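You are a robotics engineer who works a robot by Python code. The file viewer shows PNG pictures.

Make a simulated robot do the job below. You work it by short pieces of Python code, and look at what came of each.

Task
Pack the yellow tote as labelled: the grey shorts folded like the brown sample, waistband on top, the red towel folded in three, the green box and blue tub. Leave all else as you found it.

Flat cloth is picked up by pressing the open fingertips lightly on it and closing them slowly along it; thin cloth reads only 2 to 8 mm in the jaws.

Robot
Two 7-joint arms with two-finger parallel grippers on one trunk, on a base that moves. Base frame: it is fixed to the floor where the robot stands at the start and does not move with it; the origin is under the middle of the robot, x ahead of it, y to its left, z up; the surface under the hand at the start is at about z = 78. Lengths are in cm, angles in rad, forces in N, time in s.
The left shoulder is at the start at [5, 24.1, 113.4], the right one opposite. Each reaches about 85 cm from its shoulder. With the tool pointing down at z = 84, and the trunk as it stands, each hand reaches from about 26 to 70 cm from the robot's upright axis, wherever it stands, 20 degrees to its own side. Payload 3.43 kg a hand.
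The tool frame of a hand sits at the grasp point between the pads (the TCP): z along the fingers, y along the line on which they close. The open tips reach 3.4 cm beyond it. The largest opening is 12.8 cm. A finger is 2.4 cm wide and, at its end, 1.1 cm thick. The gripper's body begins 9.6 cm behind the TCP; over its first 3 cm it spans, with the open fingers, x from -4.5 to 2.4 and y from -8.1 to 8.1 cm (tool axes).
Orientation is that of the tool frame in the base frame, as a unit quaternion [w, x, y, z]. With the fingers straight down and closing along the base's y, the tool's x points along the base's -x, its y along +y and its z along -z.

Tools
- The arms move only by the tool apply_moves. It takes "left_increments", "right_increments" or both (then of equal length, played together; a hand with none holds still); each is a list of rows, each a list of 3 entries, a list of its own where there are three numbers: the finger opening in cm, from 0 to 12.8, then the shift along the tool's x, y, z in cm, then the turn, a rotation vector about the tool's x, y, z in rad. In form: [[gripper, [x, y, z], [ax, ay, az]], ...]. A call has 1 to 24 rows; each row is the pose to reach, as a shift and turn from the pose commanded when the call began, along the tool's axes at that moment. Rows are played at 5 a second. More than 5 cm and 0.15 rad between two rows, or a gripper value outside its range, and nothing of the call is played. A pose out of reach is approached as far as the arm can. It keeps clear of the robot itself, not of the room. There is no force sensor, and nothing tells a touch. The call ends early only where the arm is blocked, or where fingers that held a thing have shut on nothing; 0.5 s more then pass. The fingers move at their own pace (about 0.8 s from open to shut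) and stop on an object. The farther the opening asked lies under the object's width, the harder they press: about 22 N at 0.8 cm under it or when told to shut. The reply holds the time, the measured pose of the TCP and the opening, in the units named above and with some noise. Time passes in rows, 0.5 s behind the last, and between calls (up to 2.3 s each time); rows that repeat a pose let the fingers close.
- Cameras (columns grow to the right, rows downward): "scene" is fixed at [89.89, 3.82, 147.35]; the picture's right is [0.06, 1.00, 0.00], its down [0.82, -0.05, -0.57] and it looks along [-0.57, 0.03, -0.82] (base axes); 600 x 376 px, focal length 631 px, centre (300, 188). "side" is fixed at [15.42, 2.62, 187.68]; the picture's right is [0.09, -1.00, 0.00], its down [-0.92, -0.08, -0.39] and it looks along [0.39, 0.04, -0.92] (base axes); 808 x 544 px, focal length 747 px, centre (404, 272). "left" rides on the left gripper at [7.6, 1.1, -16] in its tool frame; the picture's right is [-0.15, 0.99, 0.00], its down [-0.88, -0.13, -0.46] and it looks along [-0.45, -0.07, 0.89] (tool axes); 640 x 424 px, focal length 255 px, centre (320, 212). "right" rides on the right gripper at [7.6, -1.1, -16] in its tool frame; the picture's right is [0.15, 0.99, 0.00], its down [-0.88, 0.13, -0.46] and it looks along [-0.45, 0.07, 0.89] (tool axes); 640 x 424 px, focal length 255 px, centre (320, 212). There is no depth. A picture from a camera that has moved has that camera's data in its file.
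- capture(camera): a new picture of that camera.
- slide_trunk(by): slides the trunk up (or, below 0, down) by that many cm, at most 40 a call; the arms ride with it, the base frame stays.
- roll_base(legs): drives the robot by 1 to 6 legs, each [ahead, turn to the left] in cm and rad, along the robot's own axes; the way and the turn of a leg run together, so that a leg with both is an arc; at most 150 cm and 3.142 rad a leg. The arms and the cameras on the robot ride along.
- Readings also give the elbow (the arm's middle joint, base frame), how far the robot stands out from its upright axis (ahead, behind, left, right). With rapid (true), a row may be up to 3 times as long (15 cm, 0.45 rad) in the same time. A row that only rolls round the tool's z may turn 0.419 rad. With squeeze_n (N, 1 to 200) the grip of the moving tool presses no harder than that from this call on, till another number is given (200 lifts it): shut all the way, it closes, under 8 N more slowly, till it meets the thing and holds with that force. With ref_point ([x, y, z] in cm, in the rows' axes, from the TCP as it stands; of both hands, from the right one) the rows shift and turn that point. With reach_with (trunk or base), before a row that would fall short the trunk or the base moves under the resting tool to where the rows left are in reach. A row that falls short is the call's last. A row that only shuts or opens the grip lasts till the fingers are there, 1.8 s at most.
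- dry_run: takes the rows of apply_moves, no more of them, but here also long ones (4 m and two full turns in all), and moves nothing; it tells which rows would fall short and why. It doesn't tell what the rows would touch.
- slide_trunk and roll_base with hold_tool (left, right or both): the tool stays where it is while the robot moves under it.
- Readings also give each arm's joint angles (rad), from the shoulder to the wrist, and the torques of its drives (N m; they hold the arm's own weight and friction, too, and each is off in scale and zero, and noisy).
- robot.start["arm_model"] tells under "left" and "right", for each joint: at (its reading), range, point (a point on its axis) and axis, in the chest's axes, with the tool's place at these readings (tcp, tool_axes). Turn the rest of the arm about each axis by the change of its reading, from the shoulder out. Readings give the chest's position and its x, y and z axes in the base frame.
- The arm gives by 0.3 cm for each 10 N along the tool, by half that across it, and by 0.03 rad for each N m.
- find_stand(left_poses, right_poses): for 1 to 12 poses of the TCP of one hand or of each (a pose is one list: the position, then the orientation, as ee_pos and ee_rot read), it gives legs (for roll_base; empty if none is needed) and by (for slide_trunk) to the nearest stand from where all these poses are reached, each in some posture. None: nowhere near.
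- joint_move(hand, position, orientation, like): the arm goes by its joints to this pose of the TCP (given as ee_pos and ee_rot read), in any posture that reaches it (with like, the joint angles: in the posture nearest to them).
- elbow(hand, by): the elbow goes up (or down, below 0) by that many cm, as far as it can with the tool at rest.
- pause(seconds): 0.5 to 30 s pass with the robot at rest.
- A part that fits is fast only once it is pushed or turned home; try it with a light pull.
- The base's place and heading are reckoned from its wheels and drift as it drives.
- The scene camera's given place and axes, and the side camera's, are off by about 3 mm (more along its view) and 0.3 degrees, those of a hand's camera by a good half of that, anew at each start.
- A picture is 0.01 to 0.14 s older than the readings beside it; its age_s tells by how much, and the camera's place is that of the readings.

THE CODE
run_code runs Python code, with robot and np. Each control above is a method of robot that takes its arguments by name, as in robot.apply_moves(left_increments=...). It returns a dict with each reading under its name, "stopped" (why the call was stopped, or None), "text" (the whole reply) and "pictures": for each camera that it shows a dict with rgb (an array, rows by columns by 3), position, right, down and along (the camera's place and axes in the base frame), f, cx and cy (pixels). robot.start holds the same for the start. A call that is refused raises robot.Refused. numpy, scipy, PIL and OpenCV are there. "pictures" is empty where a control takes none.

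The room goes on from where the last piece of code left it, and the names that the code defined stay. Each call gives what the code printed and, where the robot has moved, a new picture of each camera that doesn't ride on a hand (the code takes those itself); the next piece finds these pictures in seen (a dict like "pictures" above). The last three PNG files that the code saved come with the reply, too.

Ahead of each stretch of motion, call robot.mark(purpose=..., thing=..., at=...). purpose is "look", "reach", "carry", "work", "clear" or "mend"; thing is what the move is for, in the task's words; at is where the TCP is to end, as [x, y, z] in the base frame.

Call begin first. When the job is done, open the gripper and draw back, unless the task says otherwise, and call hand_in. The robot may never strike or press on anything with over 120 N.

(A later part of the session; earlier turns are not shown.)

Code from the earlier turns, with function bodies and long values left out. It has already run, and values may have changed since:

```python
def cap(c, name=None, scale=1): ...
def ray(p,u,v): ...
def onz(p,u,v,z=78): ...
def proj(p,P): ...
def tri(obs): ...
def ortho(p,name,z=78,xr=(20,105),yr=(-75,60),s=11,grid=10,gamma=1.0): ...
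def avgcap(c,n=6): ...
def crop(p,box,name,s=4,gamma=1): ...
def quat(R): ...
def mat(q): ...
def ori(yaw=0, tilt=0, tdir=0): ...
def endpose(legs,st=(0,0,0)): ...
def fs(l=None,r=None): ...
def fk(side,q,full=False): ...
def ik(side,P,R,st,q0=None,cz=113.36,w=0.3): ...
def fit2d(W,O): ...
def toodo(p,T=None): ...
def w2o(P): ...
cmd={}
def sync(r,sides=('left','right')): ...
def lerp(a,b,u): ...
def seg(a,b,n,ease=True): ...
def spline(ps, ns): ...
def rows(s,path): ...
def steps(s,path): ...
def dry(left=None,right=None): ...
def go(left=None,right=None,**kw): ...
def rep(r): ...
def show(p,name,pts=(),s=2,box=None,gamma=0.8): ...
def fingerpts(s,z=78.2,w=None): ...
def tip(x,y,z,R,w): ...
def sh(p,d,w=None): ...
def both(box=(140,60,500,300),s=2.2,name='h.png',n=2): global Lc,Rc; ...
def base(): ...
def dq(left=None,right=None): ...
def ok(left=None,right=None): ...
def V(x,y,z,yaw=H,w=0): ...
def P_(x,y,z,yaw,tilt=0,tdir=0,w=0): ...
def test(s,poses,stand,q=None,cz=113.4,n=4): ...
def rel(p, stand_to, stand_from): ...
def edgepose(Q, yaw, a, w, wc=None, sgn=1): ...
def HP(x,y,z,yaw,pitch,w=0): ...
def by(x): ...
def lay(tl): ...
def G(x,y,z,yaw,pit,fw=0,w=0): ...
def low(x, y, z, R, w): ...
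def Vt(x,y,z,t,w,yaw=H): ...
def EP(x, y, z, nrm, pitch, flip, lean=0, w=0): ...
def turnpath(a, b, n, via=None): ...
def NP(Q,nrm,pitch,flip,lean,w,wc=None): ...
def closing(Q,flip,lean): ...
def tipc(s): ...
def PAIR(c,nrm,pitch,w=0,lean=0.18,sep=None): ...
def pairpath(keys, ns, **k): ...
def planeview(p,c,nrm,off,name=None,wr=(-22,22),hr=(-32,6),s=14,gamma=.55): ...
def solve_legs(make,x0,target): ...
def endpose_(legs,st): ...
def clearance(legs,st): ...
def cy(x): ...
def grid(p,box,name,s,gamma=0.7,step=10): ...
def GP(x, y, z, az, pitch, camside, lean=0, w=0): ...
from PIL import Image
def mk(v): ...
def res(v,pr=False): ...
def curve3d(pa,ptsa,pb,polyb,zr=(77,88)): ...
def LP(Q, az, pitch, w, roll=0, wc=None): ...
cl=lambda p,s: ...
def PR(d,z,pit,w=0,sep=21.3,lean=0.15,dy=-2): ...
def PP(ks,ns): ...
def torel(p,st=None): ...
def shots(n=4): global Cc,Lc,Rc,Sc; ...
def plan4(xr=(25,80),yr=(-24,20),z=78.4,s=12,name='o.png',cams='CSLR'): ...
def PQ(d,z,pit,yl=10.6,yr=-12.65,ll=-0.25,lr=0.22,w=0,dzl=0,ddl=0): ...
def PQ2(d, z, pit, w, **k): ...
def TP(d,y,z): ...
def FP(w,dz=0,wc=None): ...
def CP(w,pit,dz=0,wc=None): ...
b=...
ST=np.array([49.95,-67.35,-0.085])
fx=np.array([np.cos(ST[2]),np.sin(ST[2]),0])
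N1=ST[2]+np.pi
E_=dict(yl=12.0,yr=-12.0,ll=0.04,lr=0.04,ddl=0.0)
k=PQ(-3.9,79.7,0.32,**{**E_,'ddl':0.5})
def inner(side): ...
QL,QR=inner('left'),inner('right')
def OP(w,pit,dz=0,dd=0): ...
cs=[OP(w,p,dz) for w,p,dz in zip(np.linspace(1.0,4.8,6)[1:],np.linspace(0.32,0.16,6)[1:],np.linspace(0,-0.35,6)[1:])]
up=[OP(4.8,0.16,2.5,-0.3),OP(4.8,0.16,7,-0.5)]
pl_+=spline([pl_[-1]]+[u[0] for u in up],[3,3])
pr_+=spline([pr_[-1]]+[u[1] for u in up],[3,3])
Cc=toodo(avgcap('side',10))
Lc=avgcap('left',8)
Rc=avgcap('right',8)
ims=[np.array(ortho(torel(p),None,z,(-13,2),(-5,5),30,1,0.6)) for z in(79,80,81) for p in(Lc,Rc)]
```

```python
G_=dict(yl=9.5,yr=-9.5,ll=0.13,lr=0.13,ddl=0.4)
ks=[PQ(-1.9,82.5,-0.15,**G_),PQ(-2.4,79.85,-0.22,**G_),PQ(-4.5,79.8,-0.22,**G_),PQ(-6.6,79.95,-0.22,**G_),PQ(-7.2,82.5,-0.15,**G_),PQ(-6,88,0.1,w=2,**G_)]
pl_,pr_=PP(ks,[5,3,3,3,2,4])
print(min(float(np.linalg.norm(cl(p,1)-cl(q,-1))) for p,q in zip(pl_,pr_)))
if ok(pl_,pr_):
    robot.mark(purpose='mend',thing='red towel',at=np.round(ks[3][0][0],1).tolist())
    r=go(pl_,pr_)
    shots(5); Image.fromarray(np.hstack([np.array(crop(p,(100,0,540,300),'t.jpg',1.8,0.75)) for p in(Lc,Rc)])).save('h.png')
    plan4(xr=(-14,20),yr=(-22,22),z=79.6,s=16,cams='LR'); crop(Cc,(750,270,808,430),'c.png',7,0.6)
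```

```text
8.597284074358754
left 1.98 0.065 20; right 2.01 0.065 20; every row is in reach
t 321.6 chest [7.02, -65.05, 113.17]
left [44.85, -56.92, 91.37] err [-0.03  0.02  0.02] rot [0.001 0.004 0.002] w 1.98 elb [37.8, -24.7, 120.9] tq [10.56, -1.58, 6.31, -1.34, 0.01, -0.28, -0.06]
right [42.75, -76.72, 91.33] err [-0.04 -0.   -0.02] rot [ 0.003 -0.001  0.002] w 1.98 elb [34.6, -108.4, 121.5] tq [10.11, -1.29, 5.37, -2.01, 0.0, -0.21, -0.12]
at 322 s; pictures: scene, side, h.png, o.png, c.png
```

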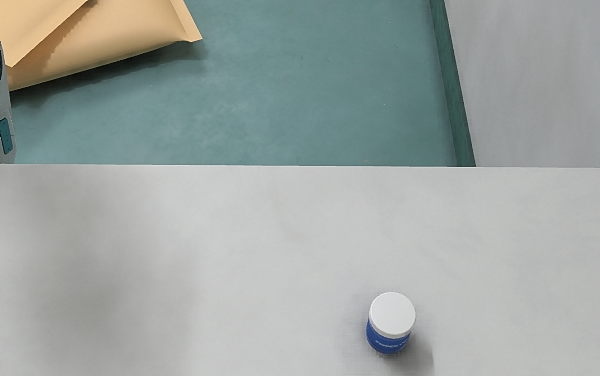

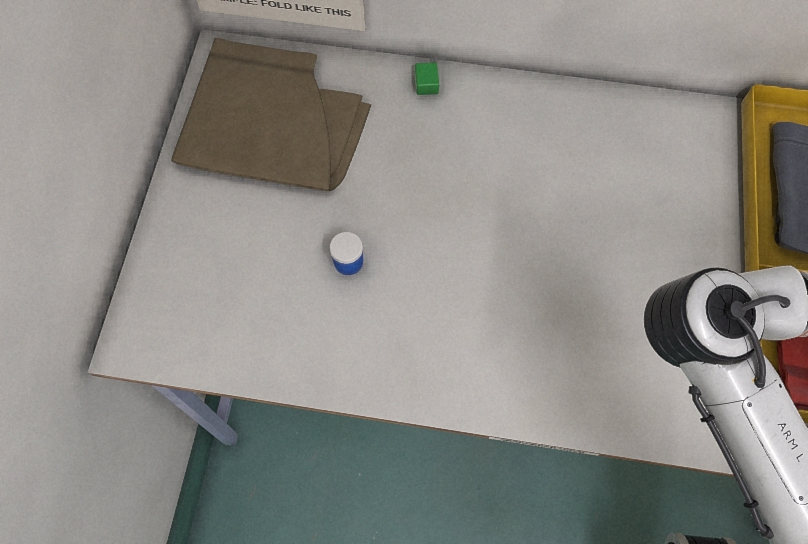

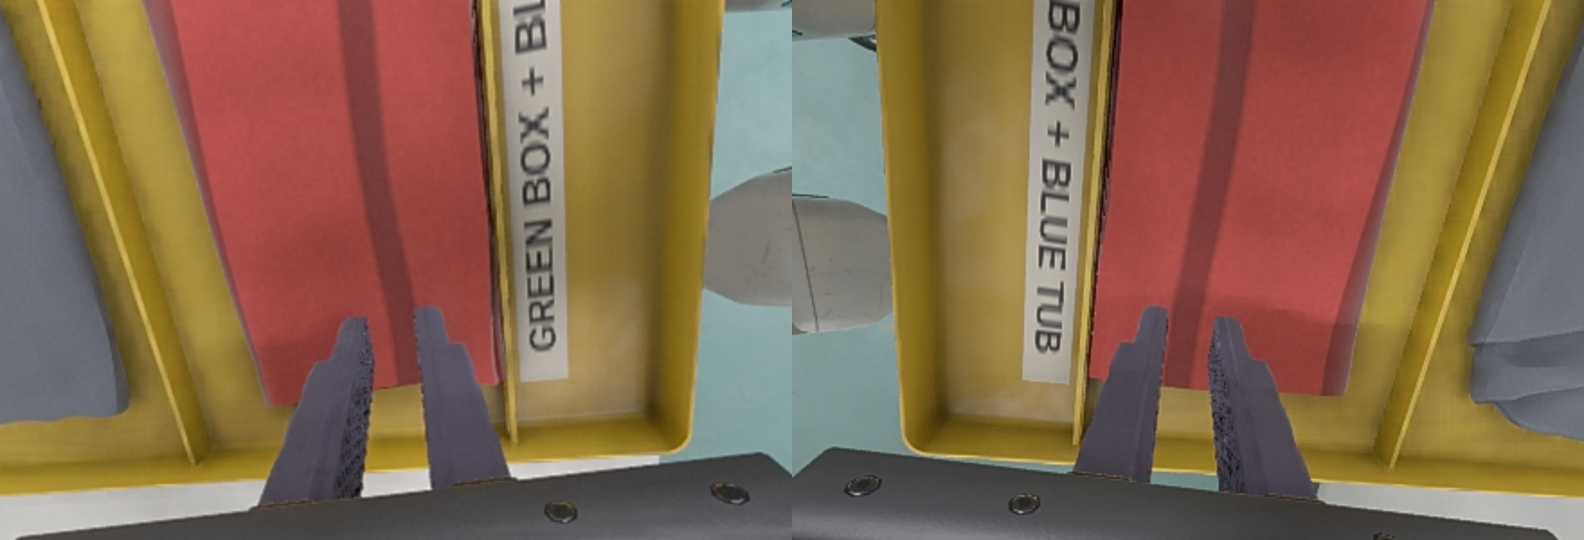

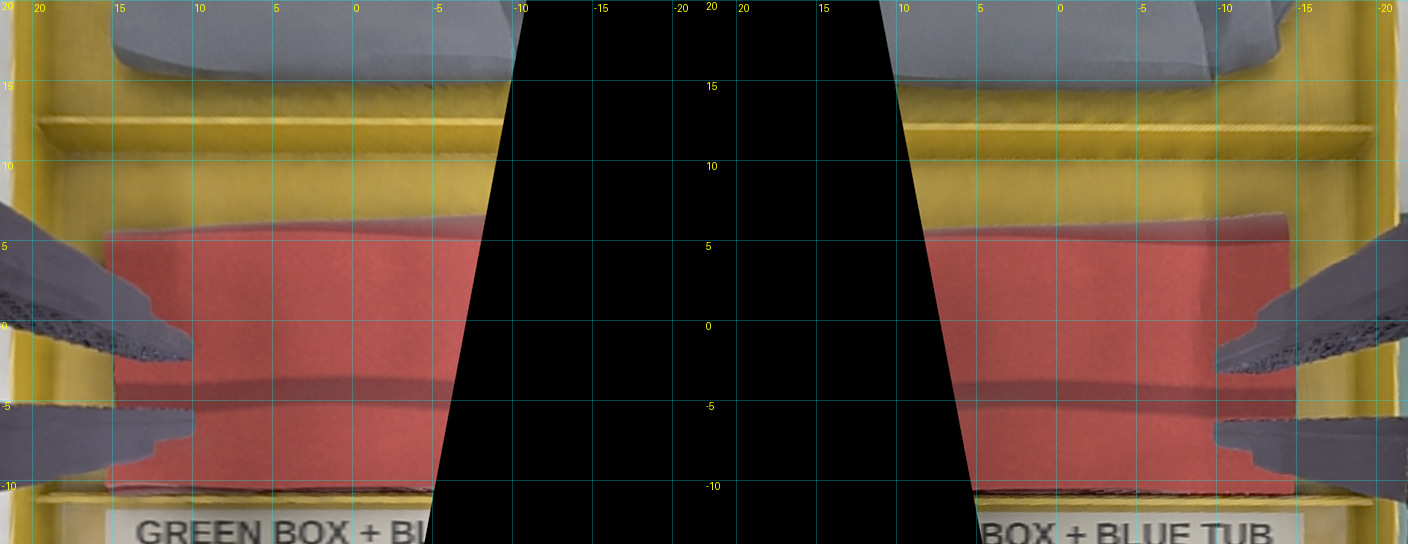

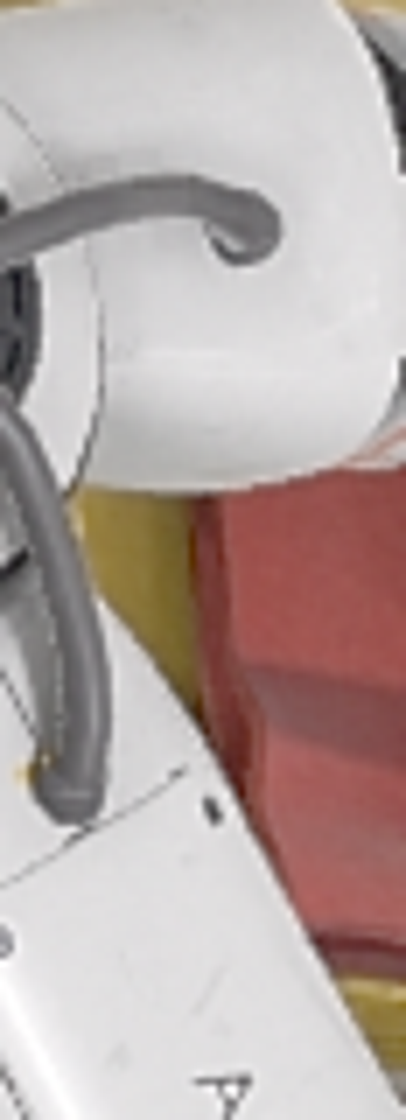

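```python
G_=dict(yl=11.3,yr=-11.3,ll=0.06,lr=0.06)
ks=[PQ(0.3,82.5,0.03,ddl=-0.4,**G_),PQ(0.5,79.3,0.0,ddl=-0.4,**G_),PQ(4.4,79.3,0.0,ddl=0.1,**G_)]
pl_,pr_=PP(ks[:2],[5,4])
pl_+=seg(pl_[-1],ks[2][0],7); pr_+=seg(pr_[-1],ks[2][1],7)
if ok(pl_,pr_):
    robot.mark(purpose='mend',thing='red towel',at=np.round(ks[2][0][0],1).tolist())
    r=go(pl_,pr_)
    shots(5); Image.fromarray(np.hstack([np.array(crop(p,(100,0,540,300),'t.jpg',1.8,0.75)) for p in(Lc,Rc)])).save('h.png')
    plan4(xr=(-14,20),yr=(-22,22),z=79.6,s=16,cams='LR'); crop(Cc,(750,270,808,430),'c.png',7,0.6)
```

```text
left 2.14 0.02 16; right 2.34 0.02 16; every row is in reach
t 325.3 chest [6.93, -65.05, 113.29]
left [55.31, -56.28, 82.88] err [-0.1  -0.01  0.19] rot [ 0.002  0.002 -0.003] w 0.0 elb [41.4, -30.0, 115.6] tq [12.85, -1.26, 5.79, -1.82, -0.33, -0.29, -0.02]
right [53.24, -79.17, 82.84] err [-0.12  0.02  0.15] rot [-0.002 -0.002  0.001] w 0.0 elb [38.3, -104.7, 116.3] tq [12.23, -0.49, 5.13, -2.2, -0.41, -0.26, -0.03]
at 325 s; pictures: scene, side, h.png, o.png, c.png
```

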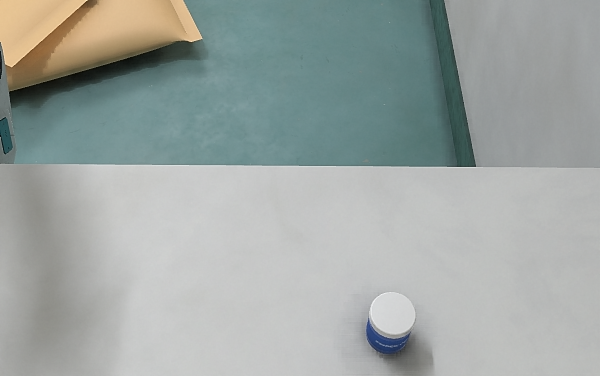

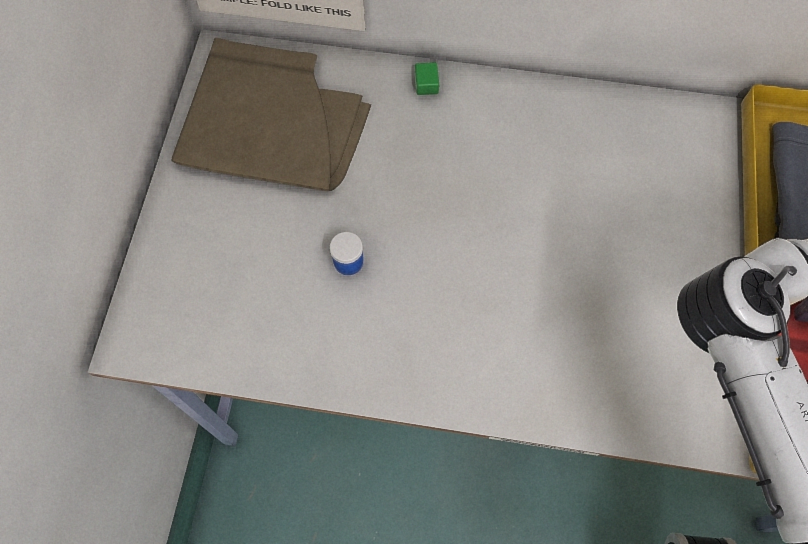

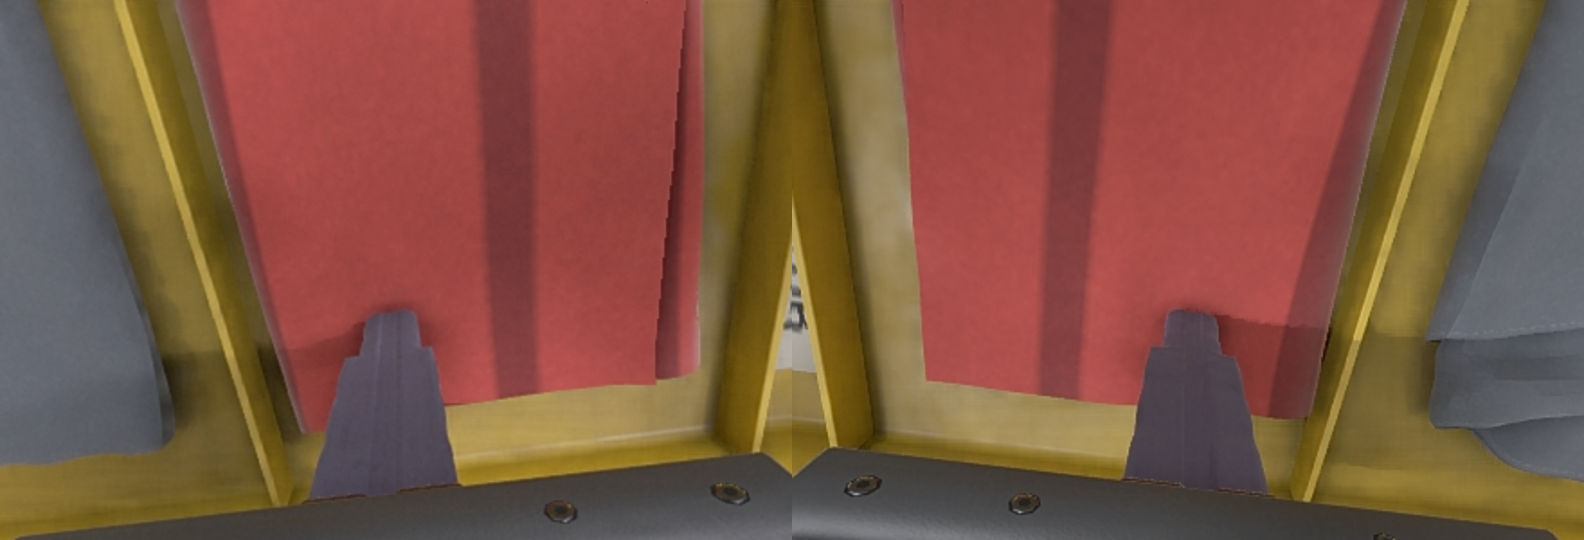

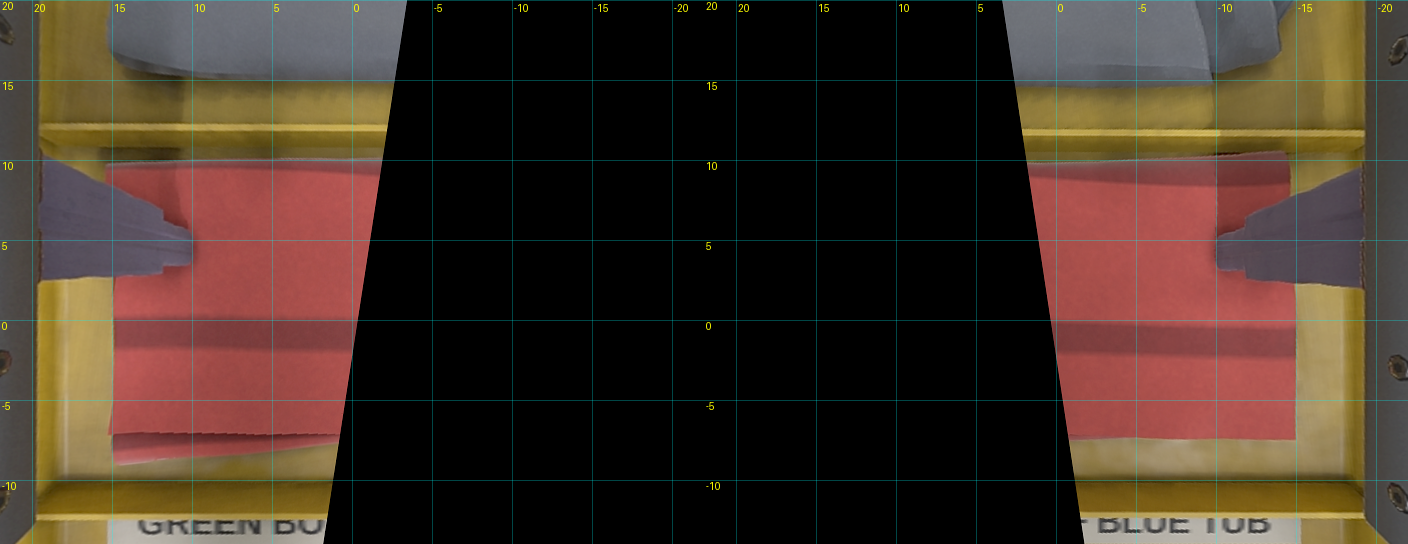

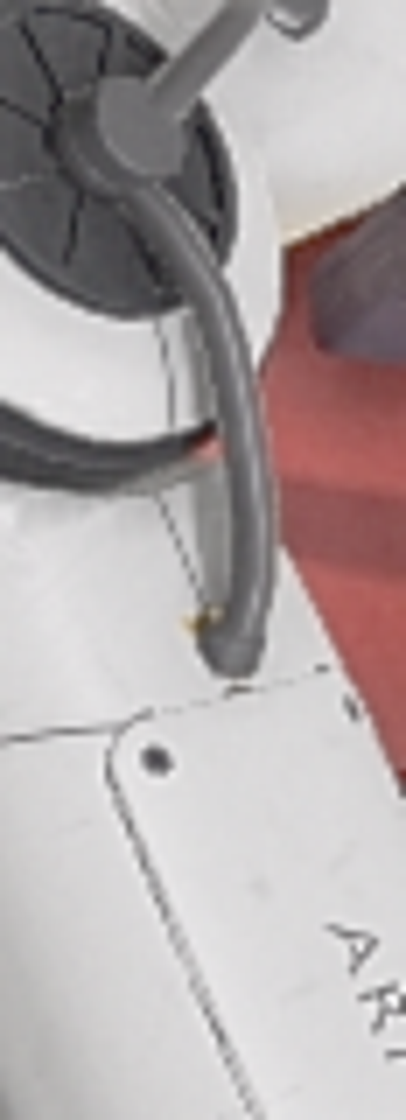

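```python
def TPose(d,y,z,yaw,pit,w): return P_(*TP(d,y,z),ST[2]+yaw,pit,ST[2]+yaw,w)
L1_=sh(cmd['left'],[0,0,4]);R1_=sh(cmd['right'],[0,0,4])
L2_=TPose(-5,17,91,0.1,0.45,6.5); R2_=TPose(-6,-19,90,0.35,0.35,8)
test('left',[L1_,L2_],b);test('right',[R1_,R2_],b)
pl_=spline([cmd['left'],L1_,L2_],[2,12]); pr_=spline([cmd['right'],R1_,R2_],[2,15])
pl_=spline([cmd['left'],L1_,L2_],[2,15])
if ok(pl_,pr_):
    robot.mark(purpose='clear',thing='red towel',at=np.round(R2_[0],1).tolist())
    r=go(pl_,pr_)
    shots(6); Image.fromarray(np.vstack([np.array(crop(p,(60,0,600,260),'t.jpg',2.6,0.7)) for p in(Lc,Rc)])).save('h.png')
    crop(Cc,(750,270,808,430),'c.png',7,0.6)
```

```text
[ 55. -56.  87.] [ 1.74  0.46 -1.9   1.6  -1.39  1.26 -0.55] 0.0 [ 41.  -29.5 117.6]
   [ 45. -50.  94.] [ 2.08  0.76 -1.99  2.46 -1.85  1.32 -1.38] 0.0 [ 34.  -21.4 124.2]
   [ 53. -79.  87.] [ 1.77  0.58 -1.94  1.72 -1.41  1.24 -0.42] 0.0 [  37.8 -105.2  118.2]
   [ 41. -86.  93.] [ 2.09  1.09 -2.03  2.48 -1.71  1.23 -2.02] 1.19 [  25.3 -116.2  120.6]
left 2.31 0.103 17; right 2.33 0.13 17; right hand would fall short: row 17 (row 17: joint 4 at its end (1 is at the shoulder); short by 0.7 cm and 0.052 rad; the last pose is in reach with the trunk moved by -5.0 cm; with reach_with the robot looks for a place from which the rows are in reach)
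at 325 s; pictures: scene, side
```

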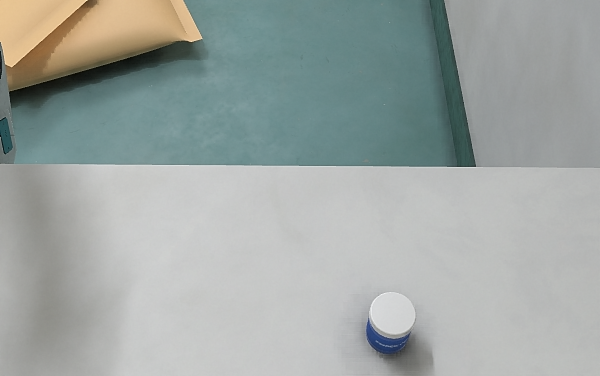

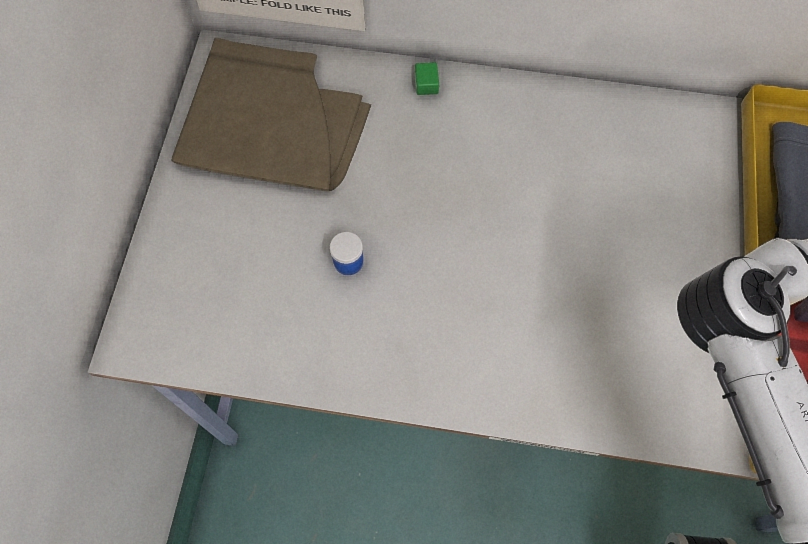

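```python
L2_=TPose(1,17,91,0.0,0.45,6.5); R2_=TPose(-1,-20,88,0.35,0.3,8)
test('left',[L1_,L2_],b);test('right',[R1_,R2_],b)
pl_=spline([cmd['left'],L1_,L2_],[2,14]); pr_=spline([cmd['right'],R1_,R2_],[2,14])
if ok(pl_,pr_):
    robot.mark(purpose='clear',thing='red towel',at=np.round(R2_[0],1).tolist())
    r=go(pl_,pr_)
    shots(6); Image.fromarray(np.vstack([np.array(crop(p,(60,0,600,260),'t.jpg',2.6,0.7)) for p in(Lc,Rc)])).save('h.png')
    crop(Cc,(750,270,808,430),'c.png',7,0.6)
```

```text
[ 55. -56.  87.] [ 1.74  0.46 -1.9   1.6  -1.39  1.26 -0.55] 0.0 [ 41.  -29.5 117.6]
   [ 51. -50.  94.] [ 2.04  0.77 -2.    2.27 -1.84  1.22 -1.66] 0.0 [ 34.3 -21.2 123.2]
   [ 53. -79.  87.] [ 1.77  0.58 -1.94  1.72 -1.41  1.24 -0.42] 0.0 [  37.8 -105.2  118.2]
   [ 46. -87.  91.] [ 2.    1.06 -2.03  2.32 -1.73  1.2  -2.15] 0.0 [  26.5 -115.8  119.5]
left 2.3 0.117 16; right 2.38 0.139 16; every row is in reach
t 328.9 chest [7.02, -65.04, 113.15]
left [50.83, -50.37, 94.12] err [-0.09  0.    0.06] rot [-0.003 -0.002 -0.002] w 6.47 elb [34.2, -20.9, 122.6] tq [10.37, -2.31, 5.97, -2.15, -0.4, -0.05, 0.06]
right [46.24, -87.41, 91.24] err [-0.05  0.05 -0.01] rot [-0.003 -0.004 -0.002] w 8.06 elb [26.5, -115.9, 118.8] tq [9.34, -3.44, 5.24, -1.31, -0.23, -0.1, 0.02]
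at 329 s; pictures: scene, side, h.png, c.png
```

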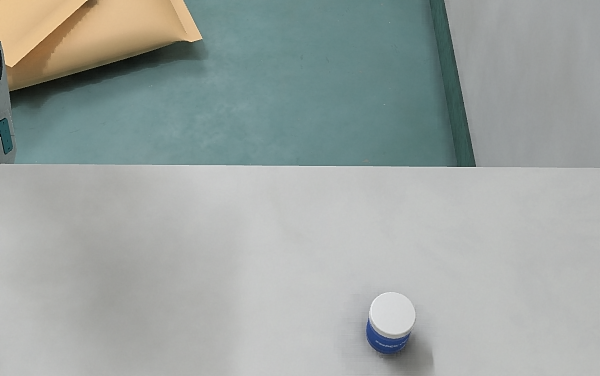

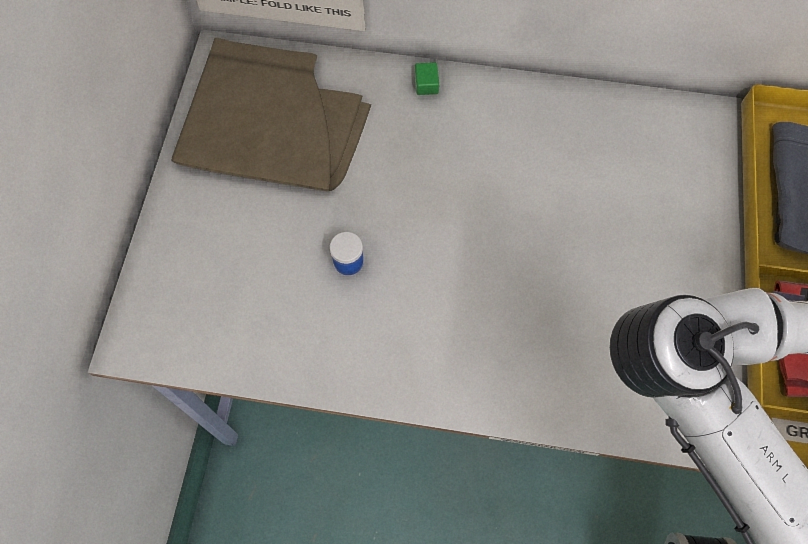

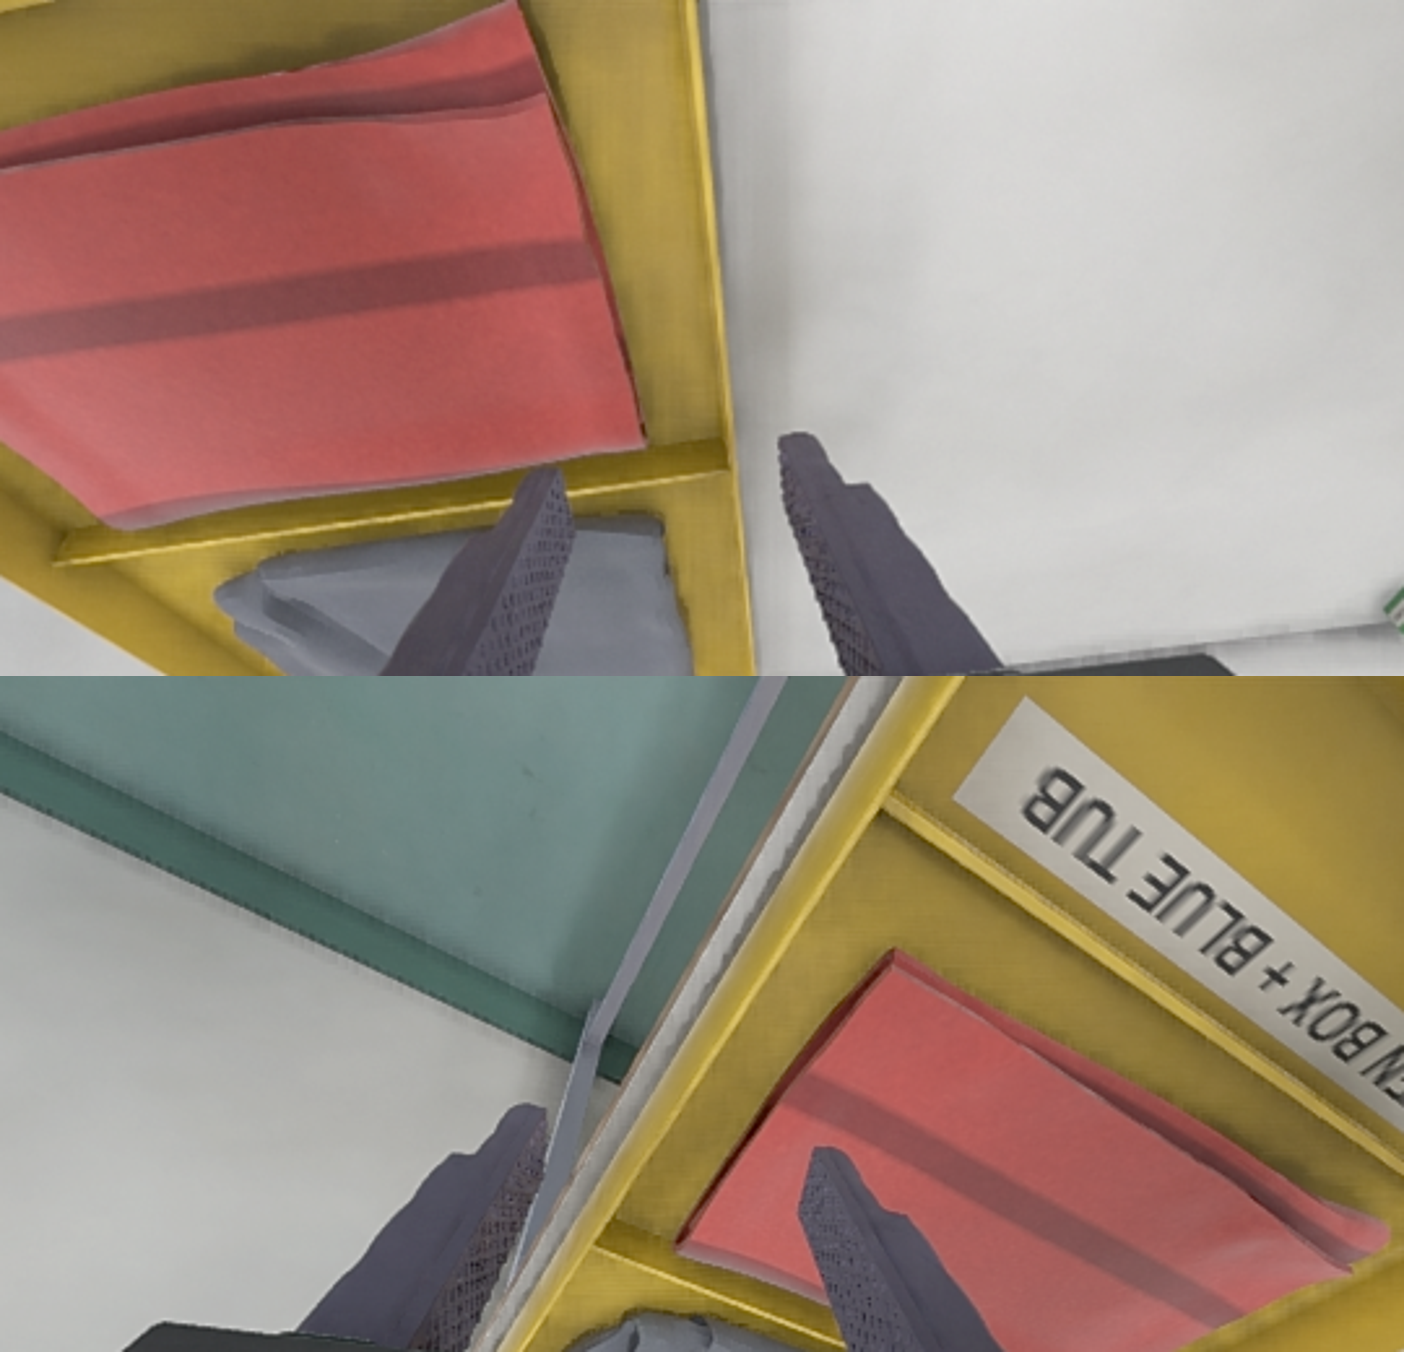

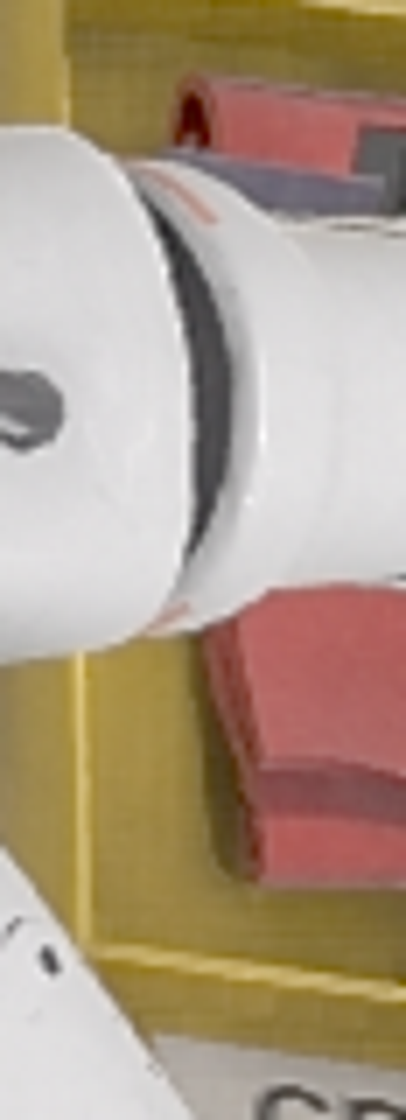

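```python
Lc=avgcap('left',10);Rc=avgcap('right',10)
grid(Rc,(300,85,480,250),'r.png',7,0.55); grid(Lc,(0,0,330,210),'l.png',4,0.55); grid(Rc,(470,140,640,290),'r2.png',6,0.55)
print(torel(Lc)['position'],torel(Rc)['position'])
```

```text
[-14.31429989  18.17034999 105.13      ] [-12.93689579 -25.44015973 104.16      ]
at 329 s; pictures: r.png, l.png, r2.png
```

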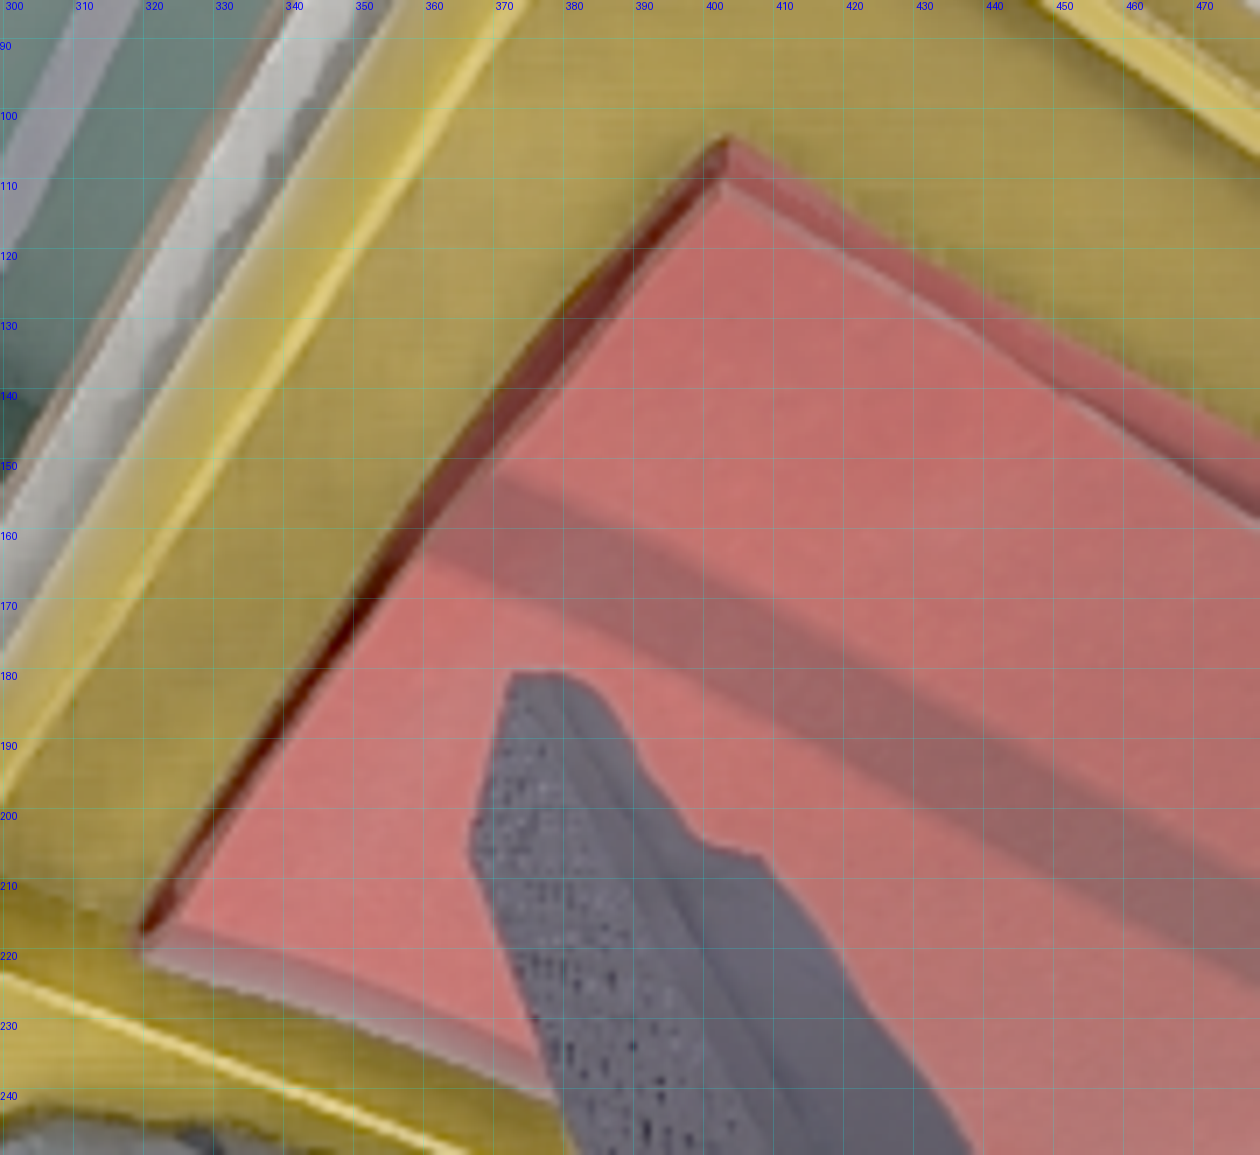

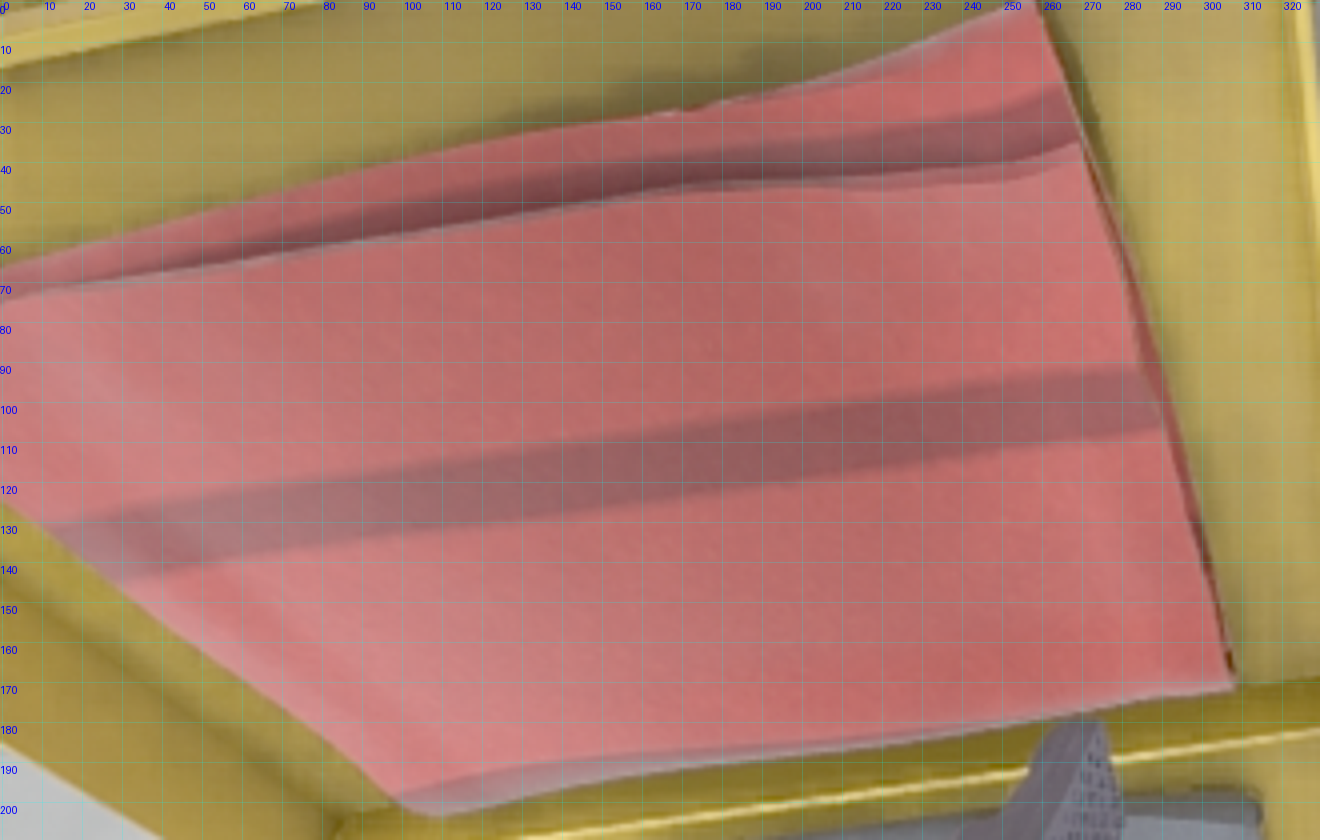

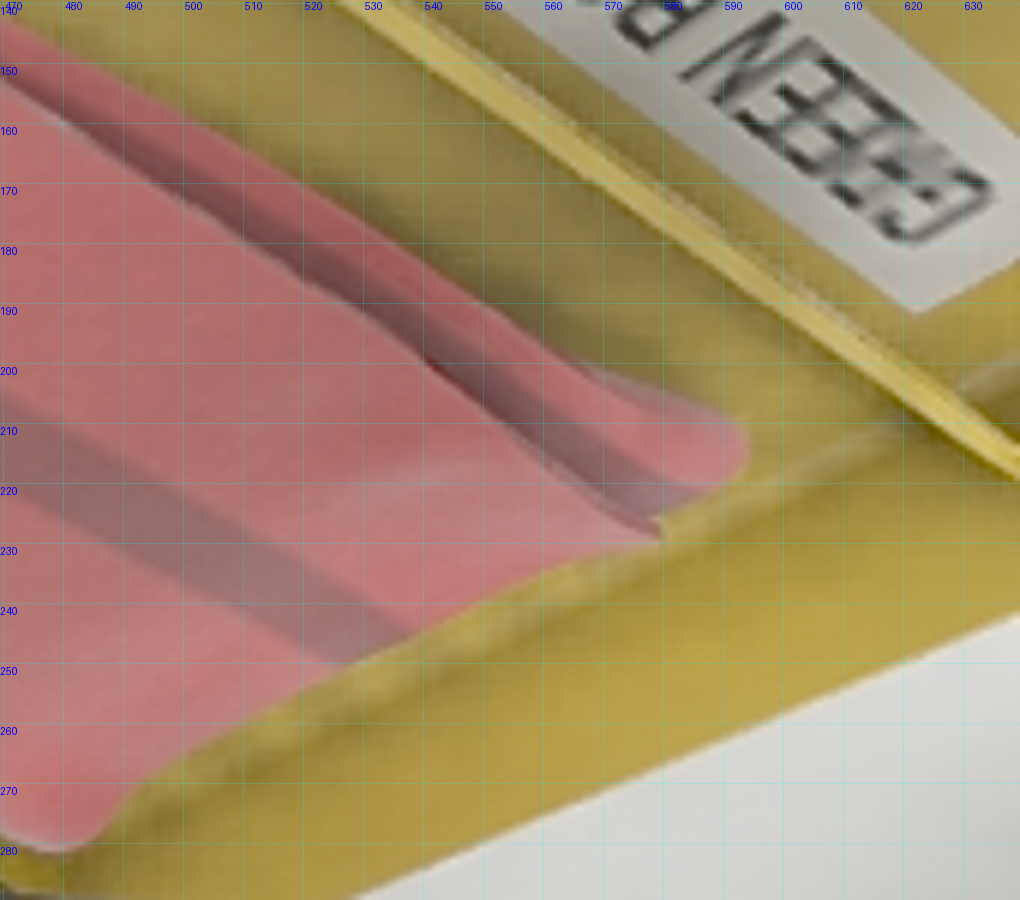

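```python
Lr,Rr,Cr=torel(Lc),torel(Rc),torel(Cc)
print('top left corner',tri([(Lr,269,37),(Rr,579.5,229.5)]))
print('stripe L near',tri([(Lr,285,91.5),(Rr,537,245)]),'far',tri([(Lr,289.5,106),(Rr,527,250)]))
print('stripe R near',tri([(Lr,12,131),(Rr,371,151)]),'far',tri([(Lr,29,144.5),(Rr,359.5,163.5)]))
print('far R stripe',tri([(Lr,98,199),(Rr,326,216.5)]))
print('inner stripe L',tri([(Lr,264,20),(Rr,586,222)]))
for z in(78.3,79.3,80.3,81.3): print(z,np.round(onz(Rr,402,112,z),1),np.round(onz(Rr,403,104,z),1),np.round(onz(Rr,378,130,z),1),np.round(onz(Rr,362,150,z),1))
ims=[np.array(ortho(p,None,80,(-13,13),(-18,18),22,5,0.6)) for p in(Lr,Rr)]
Image.fromarray(np.hstack(ims)).save('o.png')
```

```text
top left corner (array([-6.60544231, 14.40790038, 80.81717925]), [array([0.5, 2.1]), array([ 1. , -0.9])])
stripe L near (array([-1.5852835 , 14.46438363, 79.95733412]), [array([0.2, 0.8]), array([ 0.4, -0.5])]) far (array([-5.76044009e-02,  1.45473688e+01,  7.99006378e+01]), [array([-0., -0.]), array([ 0., -0.])])
stripe R near (array([ -2.31530356, -14.90295431,  79.98239441]), [array([0., 0.]), array([-0., -0.])]) far (array([ -0.44533168, -15.06230621,  79.9224073 ]), [array([0.3, 0.6]), array([ 0.2, -0.5])])
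far R stripe (array([  8.44813935, -14.43597787,  80.47254534]), [array([-0.2, -0.5]), array([-0.2,  0.5])])
inner stripe L (array([-7.66716486, 14.2975366 , 80.40780889]), [array([0.6, 2.4]), array([ 1.1, -1. ])])
78.3 [ -6.7 -14.1  78.3] [ -7.4 -14.5  78.3] [ -4.  -15.   78.3] [ -1.2 -15.1  78.3]
79.3 [ -7.  -14.5  79.3] [ -7.6 -15.   79.3] [ -4.4 -15.4  79.3] [ -1.6 -15.5  79.3]
80.3 [ -7.2 -15.   80.3] [ -7.8 -15.4  80.3] [ -4.7 -15.8  80.3] [ -2.1 -15.9  80.3]
81.3 [ -7.5 -15.4  81.3] [ -8.  -15.8  81.3] [ -5.  -16.2  81.3] [ -2.5 -16.3  81.3]
at 329 s; pictures: o.png
```

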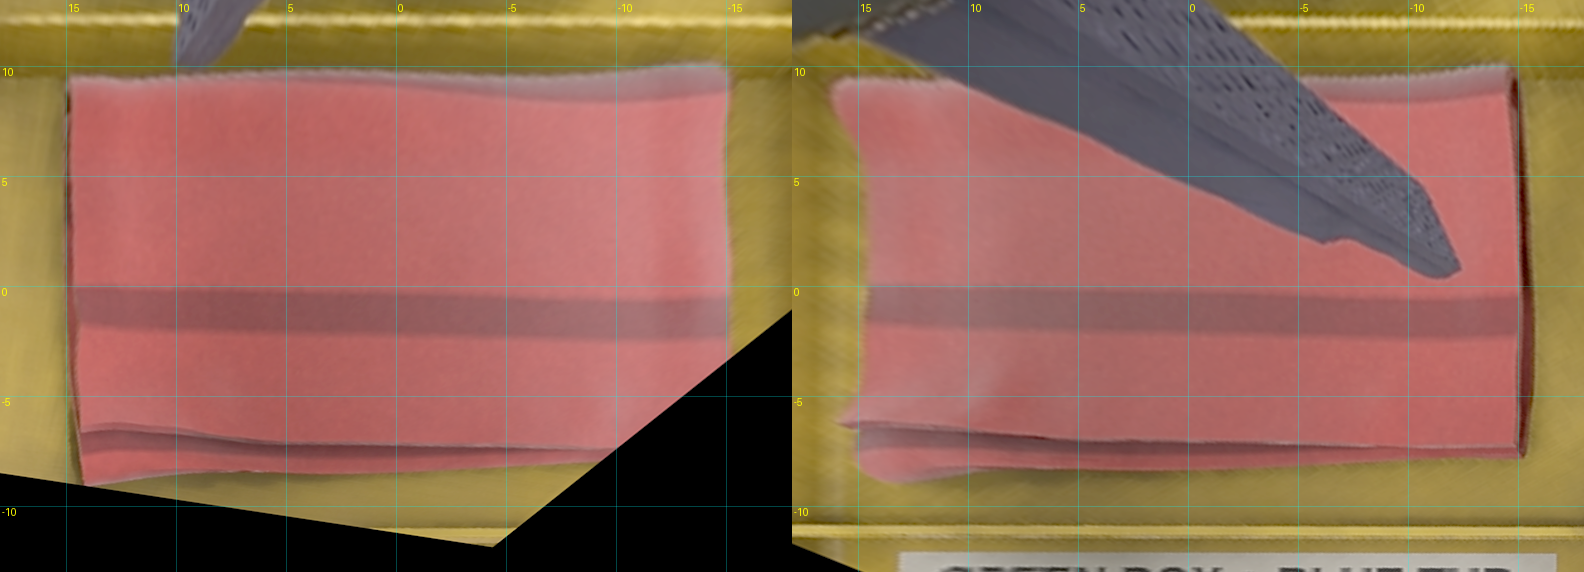

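```python
ST_tote=ST.copy(); b=base()
ST3=np.array([6.0,-15.0,0.72])
legs=solve_legs(lambda v:[[-8,v[0]],[v[1],0],[12,v[2]]],[1.7,42,-0.8],ST3)
print(np.round(legs,2),clearance(legs,b)-3,[endpose(legs[:i+1],b) for i in range(3)])
if clearance(legs,b)-3>2.5:
    robot.mark(purpose='reach',thing='blue tub',at=[60.0,15.0,82.5])
    r=robot.roll_base(legs=[[float(a),float(t)] for a,t in legs]); sync(r); b=base(); print(b,r['stopped'])
    shots(3); Image.fromarray(np.hstack([np.array(crop(p,(0,0,640,300),'t.jpg',1.3,0.75)) for p in(Lc,Rc)])).save('h.png')
```

```text
[[-8.    1.61]
 [44.47  0.  ]
 [12.   -0.87]] 4.5 [array([  1.938, -70.095,   1.586]), array([  1.28 , -25.628,   1.586]), array([  6.  , -15.  ,   0.72])]
(5.77, -13.9, np.float64(0.7131385146699099)) None
at 338 s; pictures: scene, side, h.png
```

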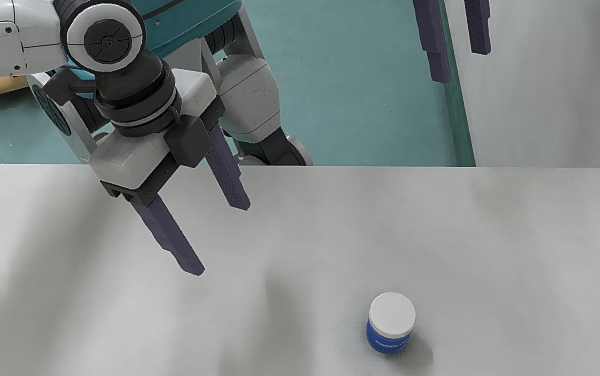

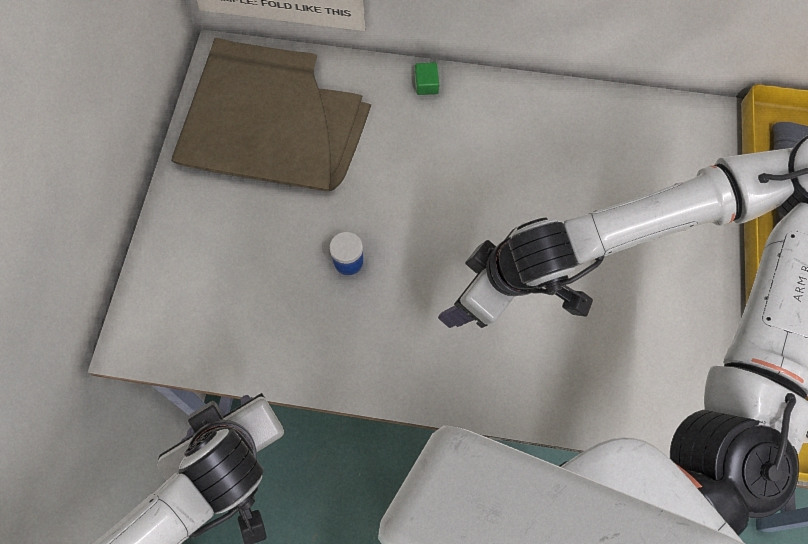

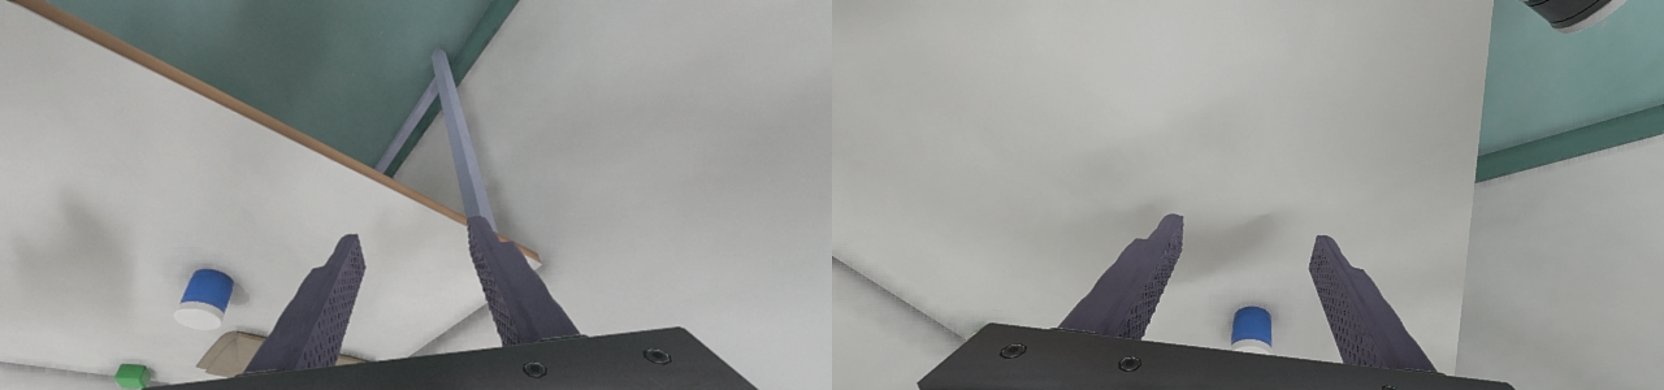

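```python
print('tub L',onz(Lc,152.3,245.4,83.6),'side',onz(Cc,344.5,245.5,83.6))
print('tub base near R',onz(Rc,323,235.5,78.1), Rc['position'])
print('corner',onz(Lc,417,204,78),onz(Cc,89,373.5,78))
print('box',onz(Lc,100,293,81),onz(Cc,426.5,73,81))
Cc=toodo(avgcap('side',8))
a=np.array(crop(Cc,(320,220,375,285),'t.jpg',10,0.7)); grid(Cc,(400,50,455,115),'c.png',10); grid(Lc,(70,195,200,310),'l.png',7)
```

```text
tub L [59.44339514 14.45151293 83.6       ] side [60.00280304 14.99297348 83.6       ]
tub base near R [57.82852079 12.4390991  78.1       ] [ 44.19 -14.96 104.2 ]
corner [37.87418565 52.25873242 78.        ] [38.3429753  51.72088595 78.        ]
box [92.6795547   4.51231552 81.        ] [95.37451858  4.7156113  81.        ]
at 338 s; pictures: c.png, l.png
```

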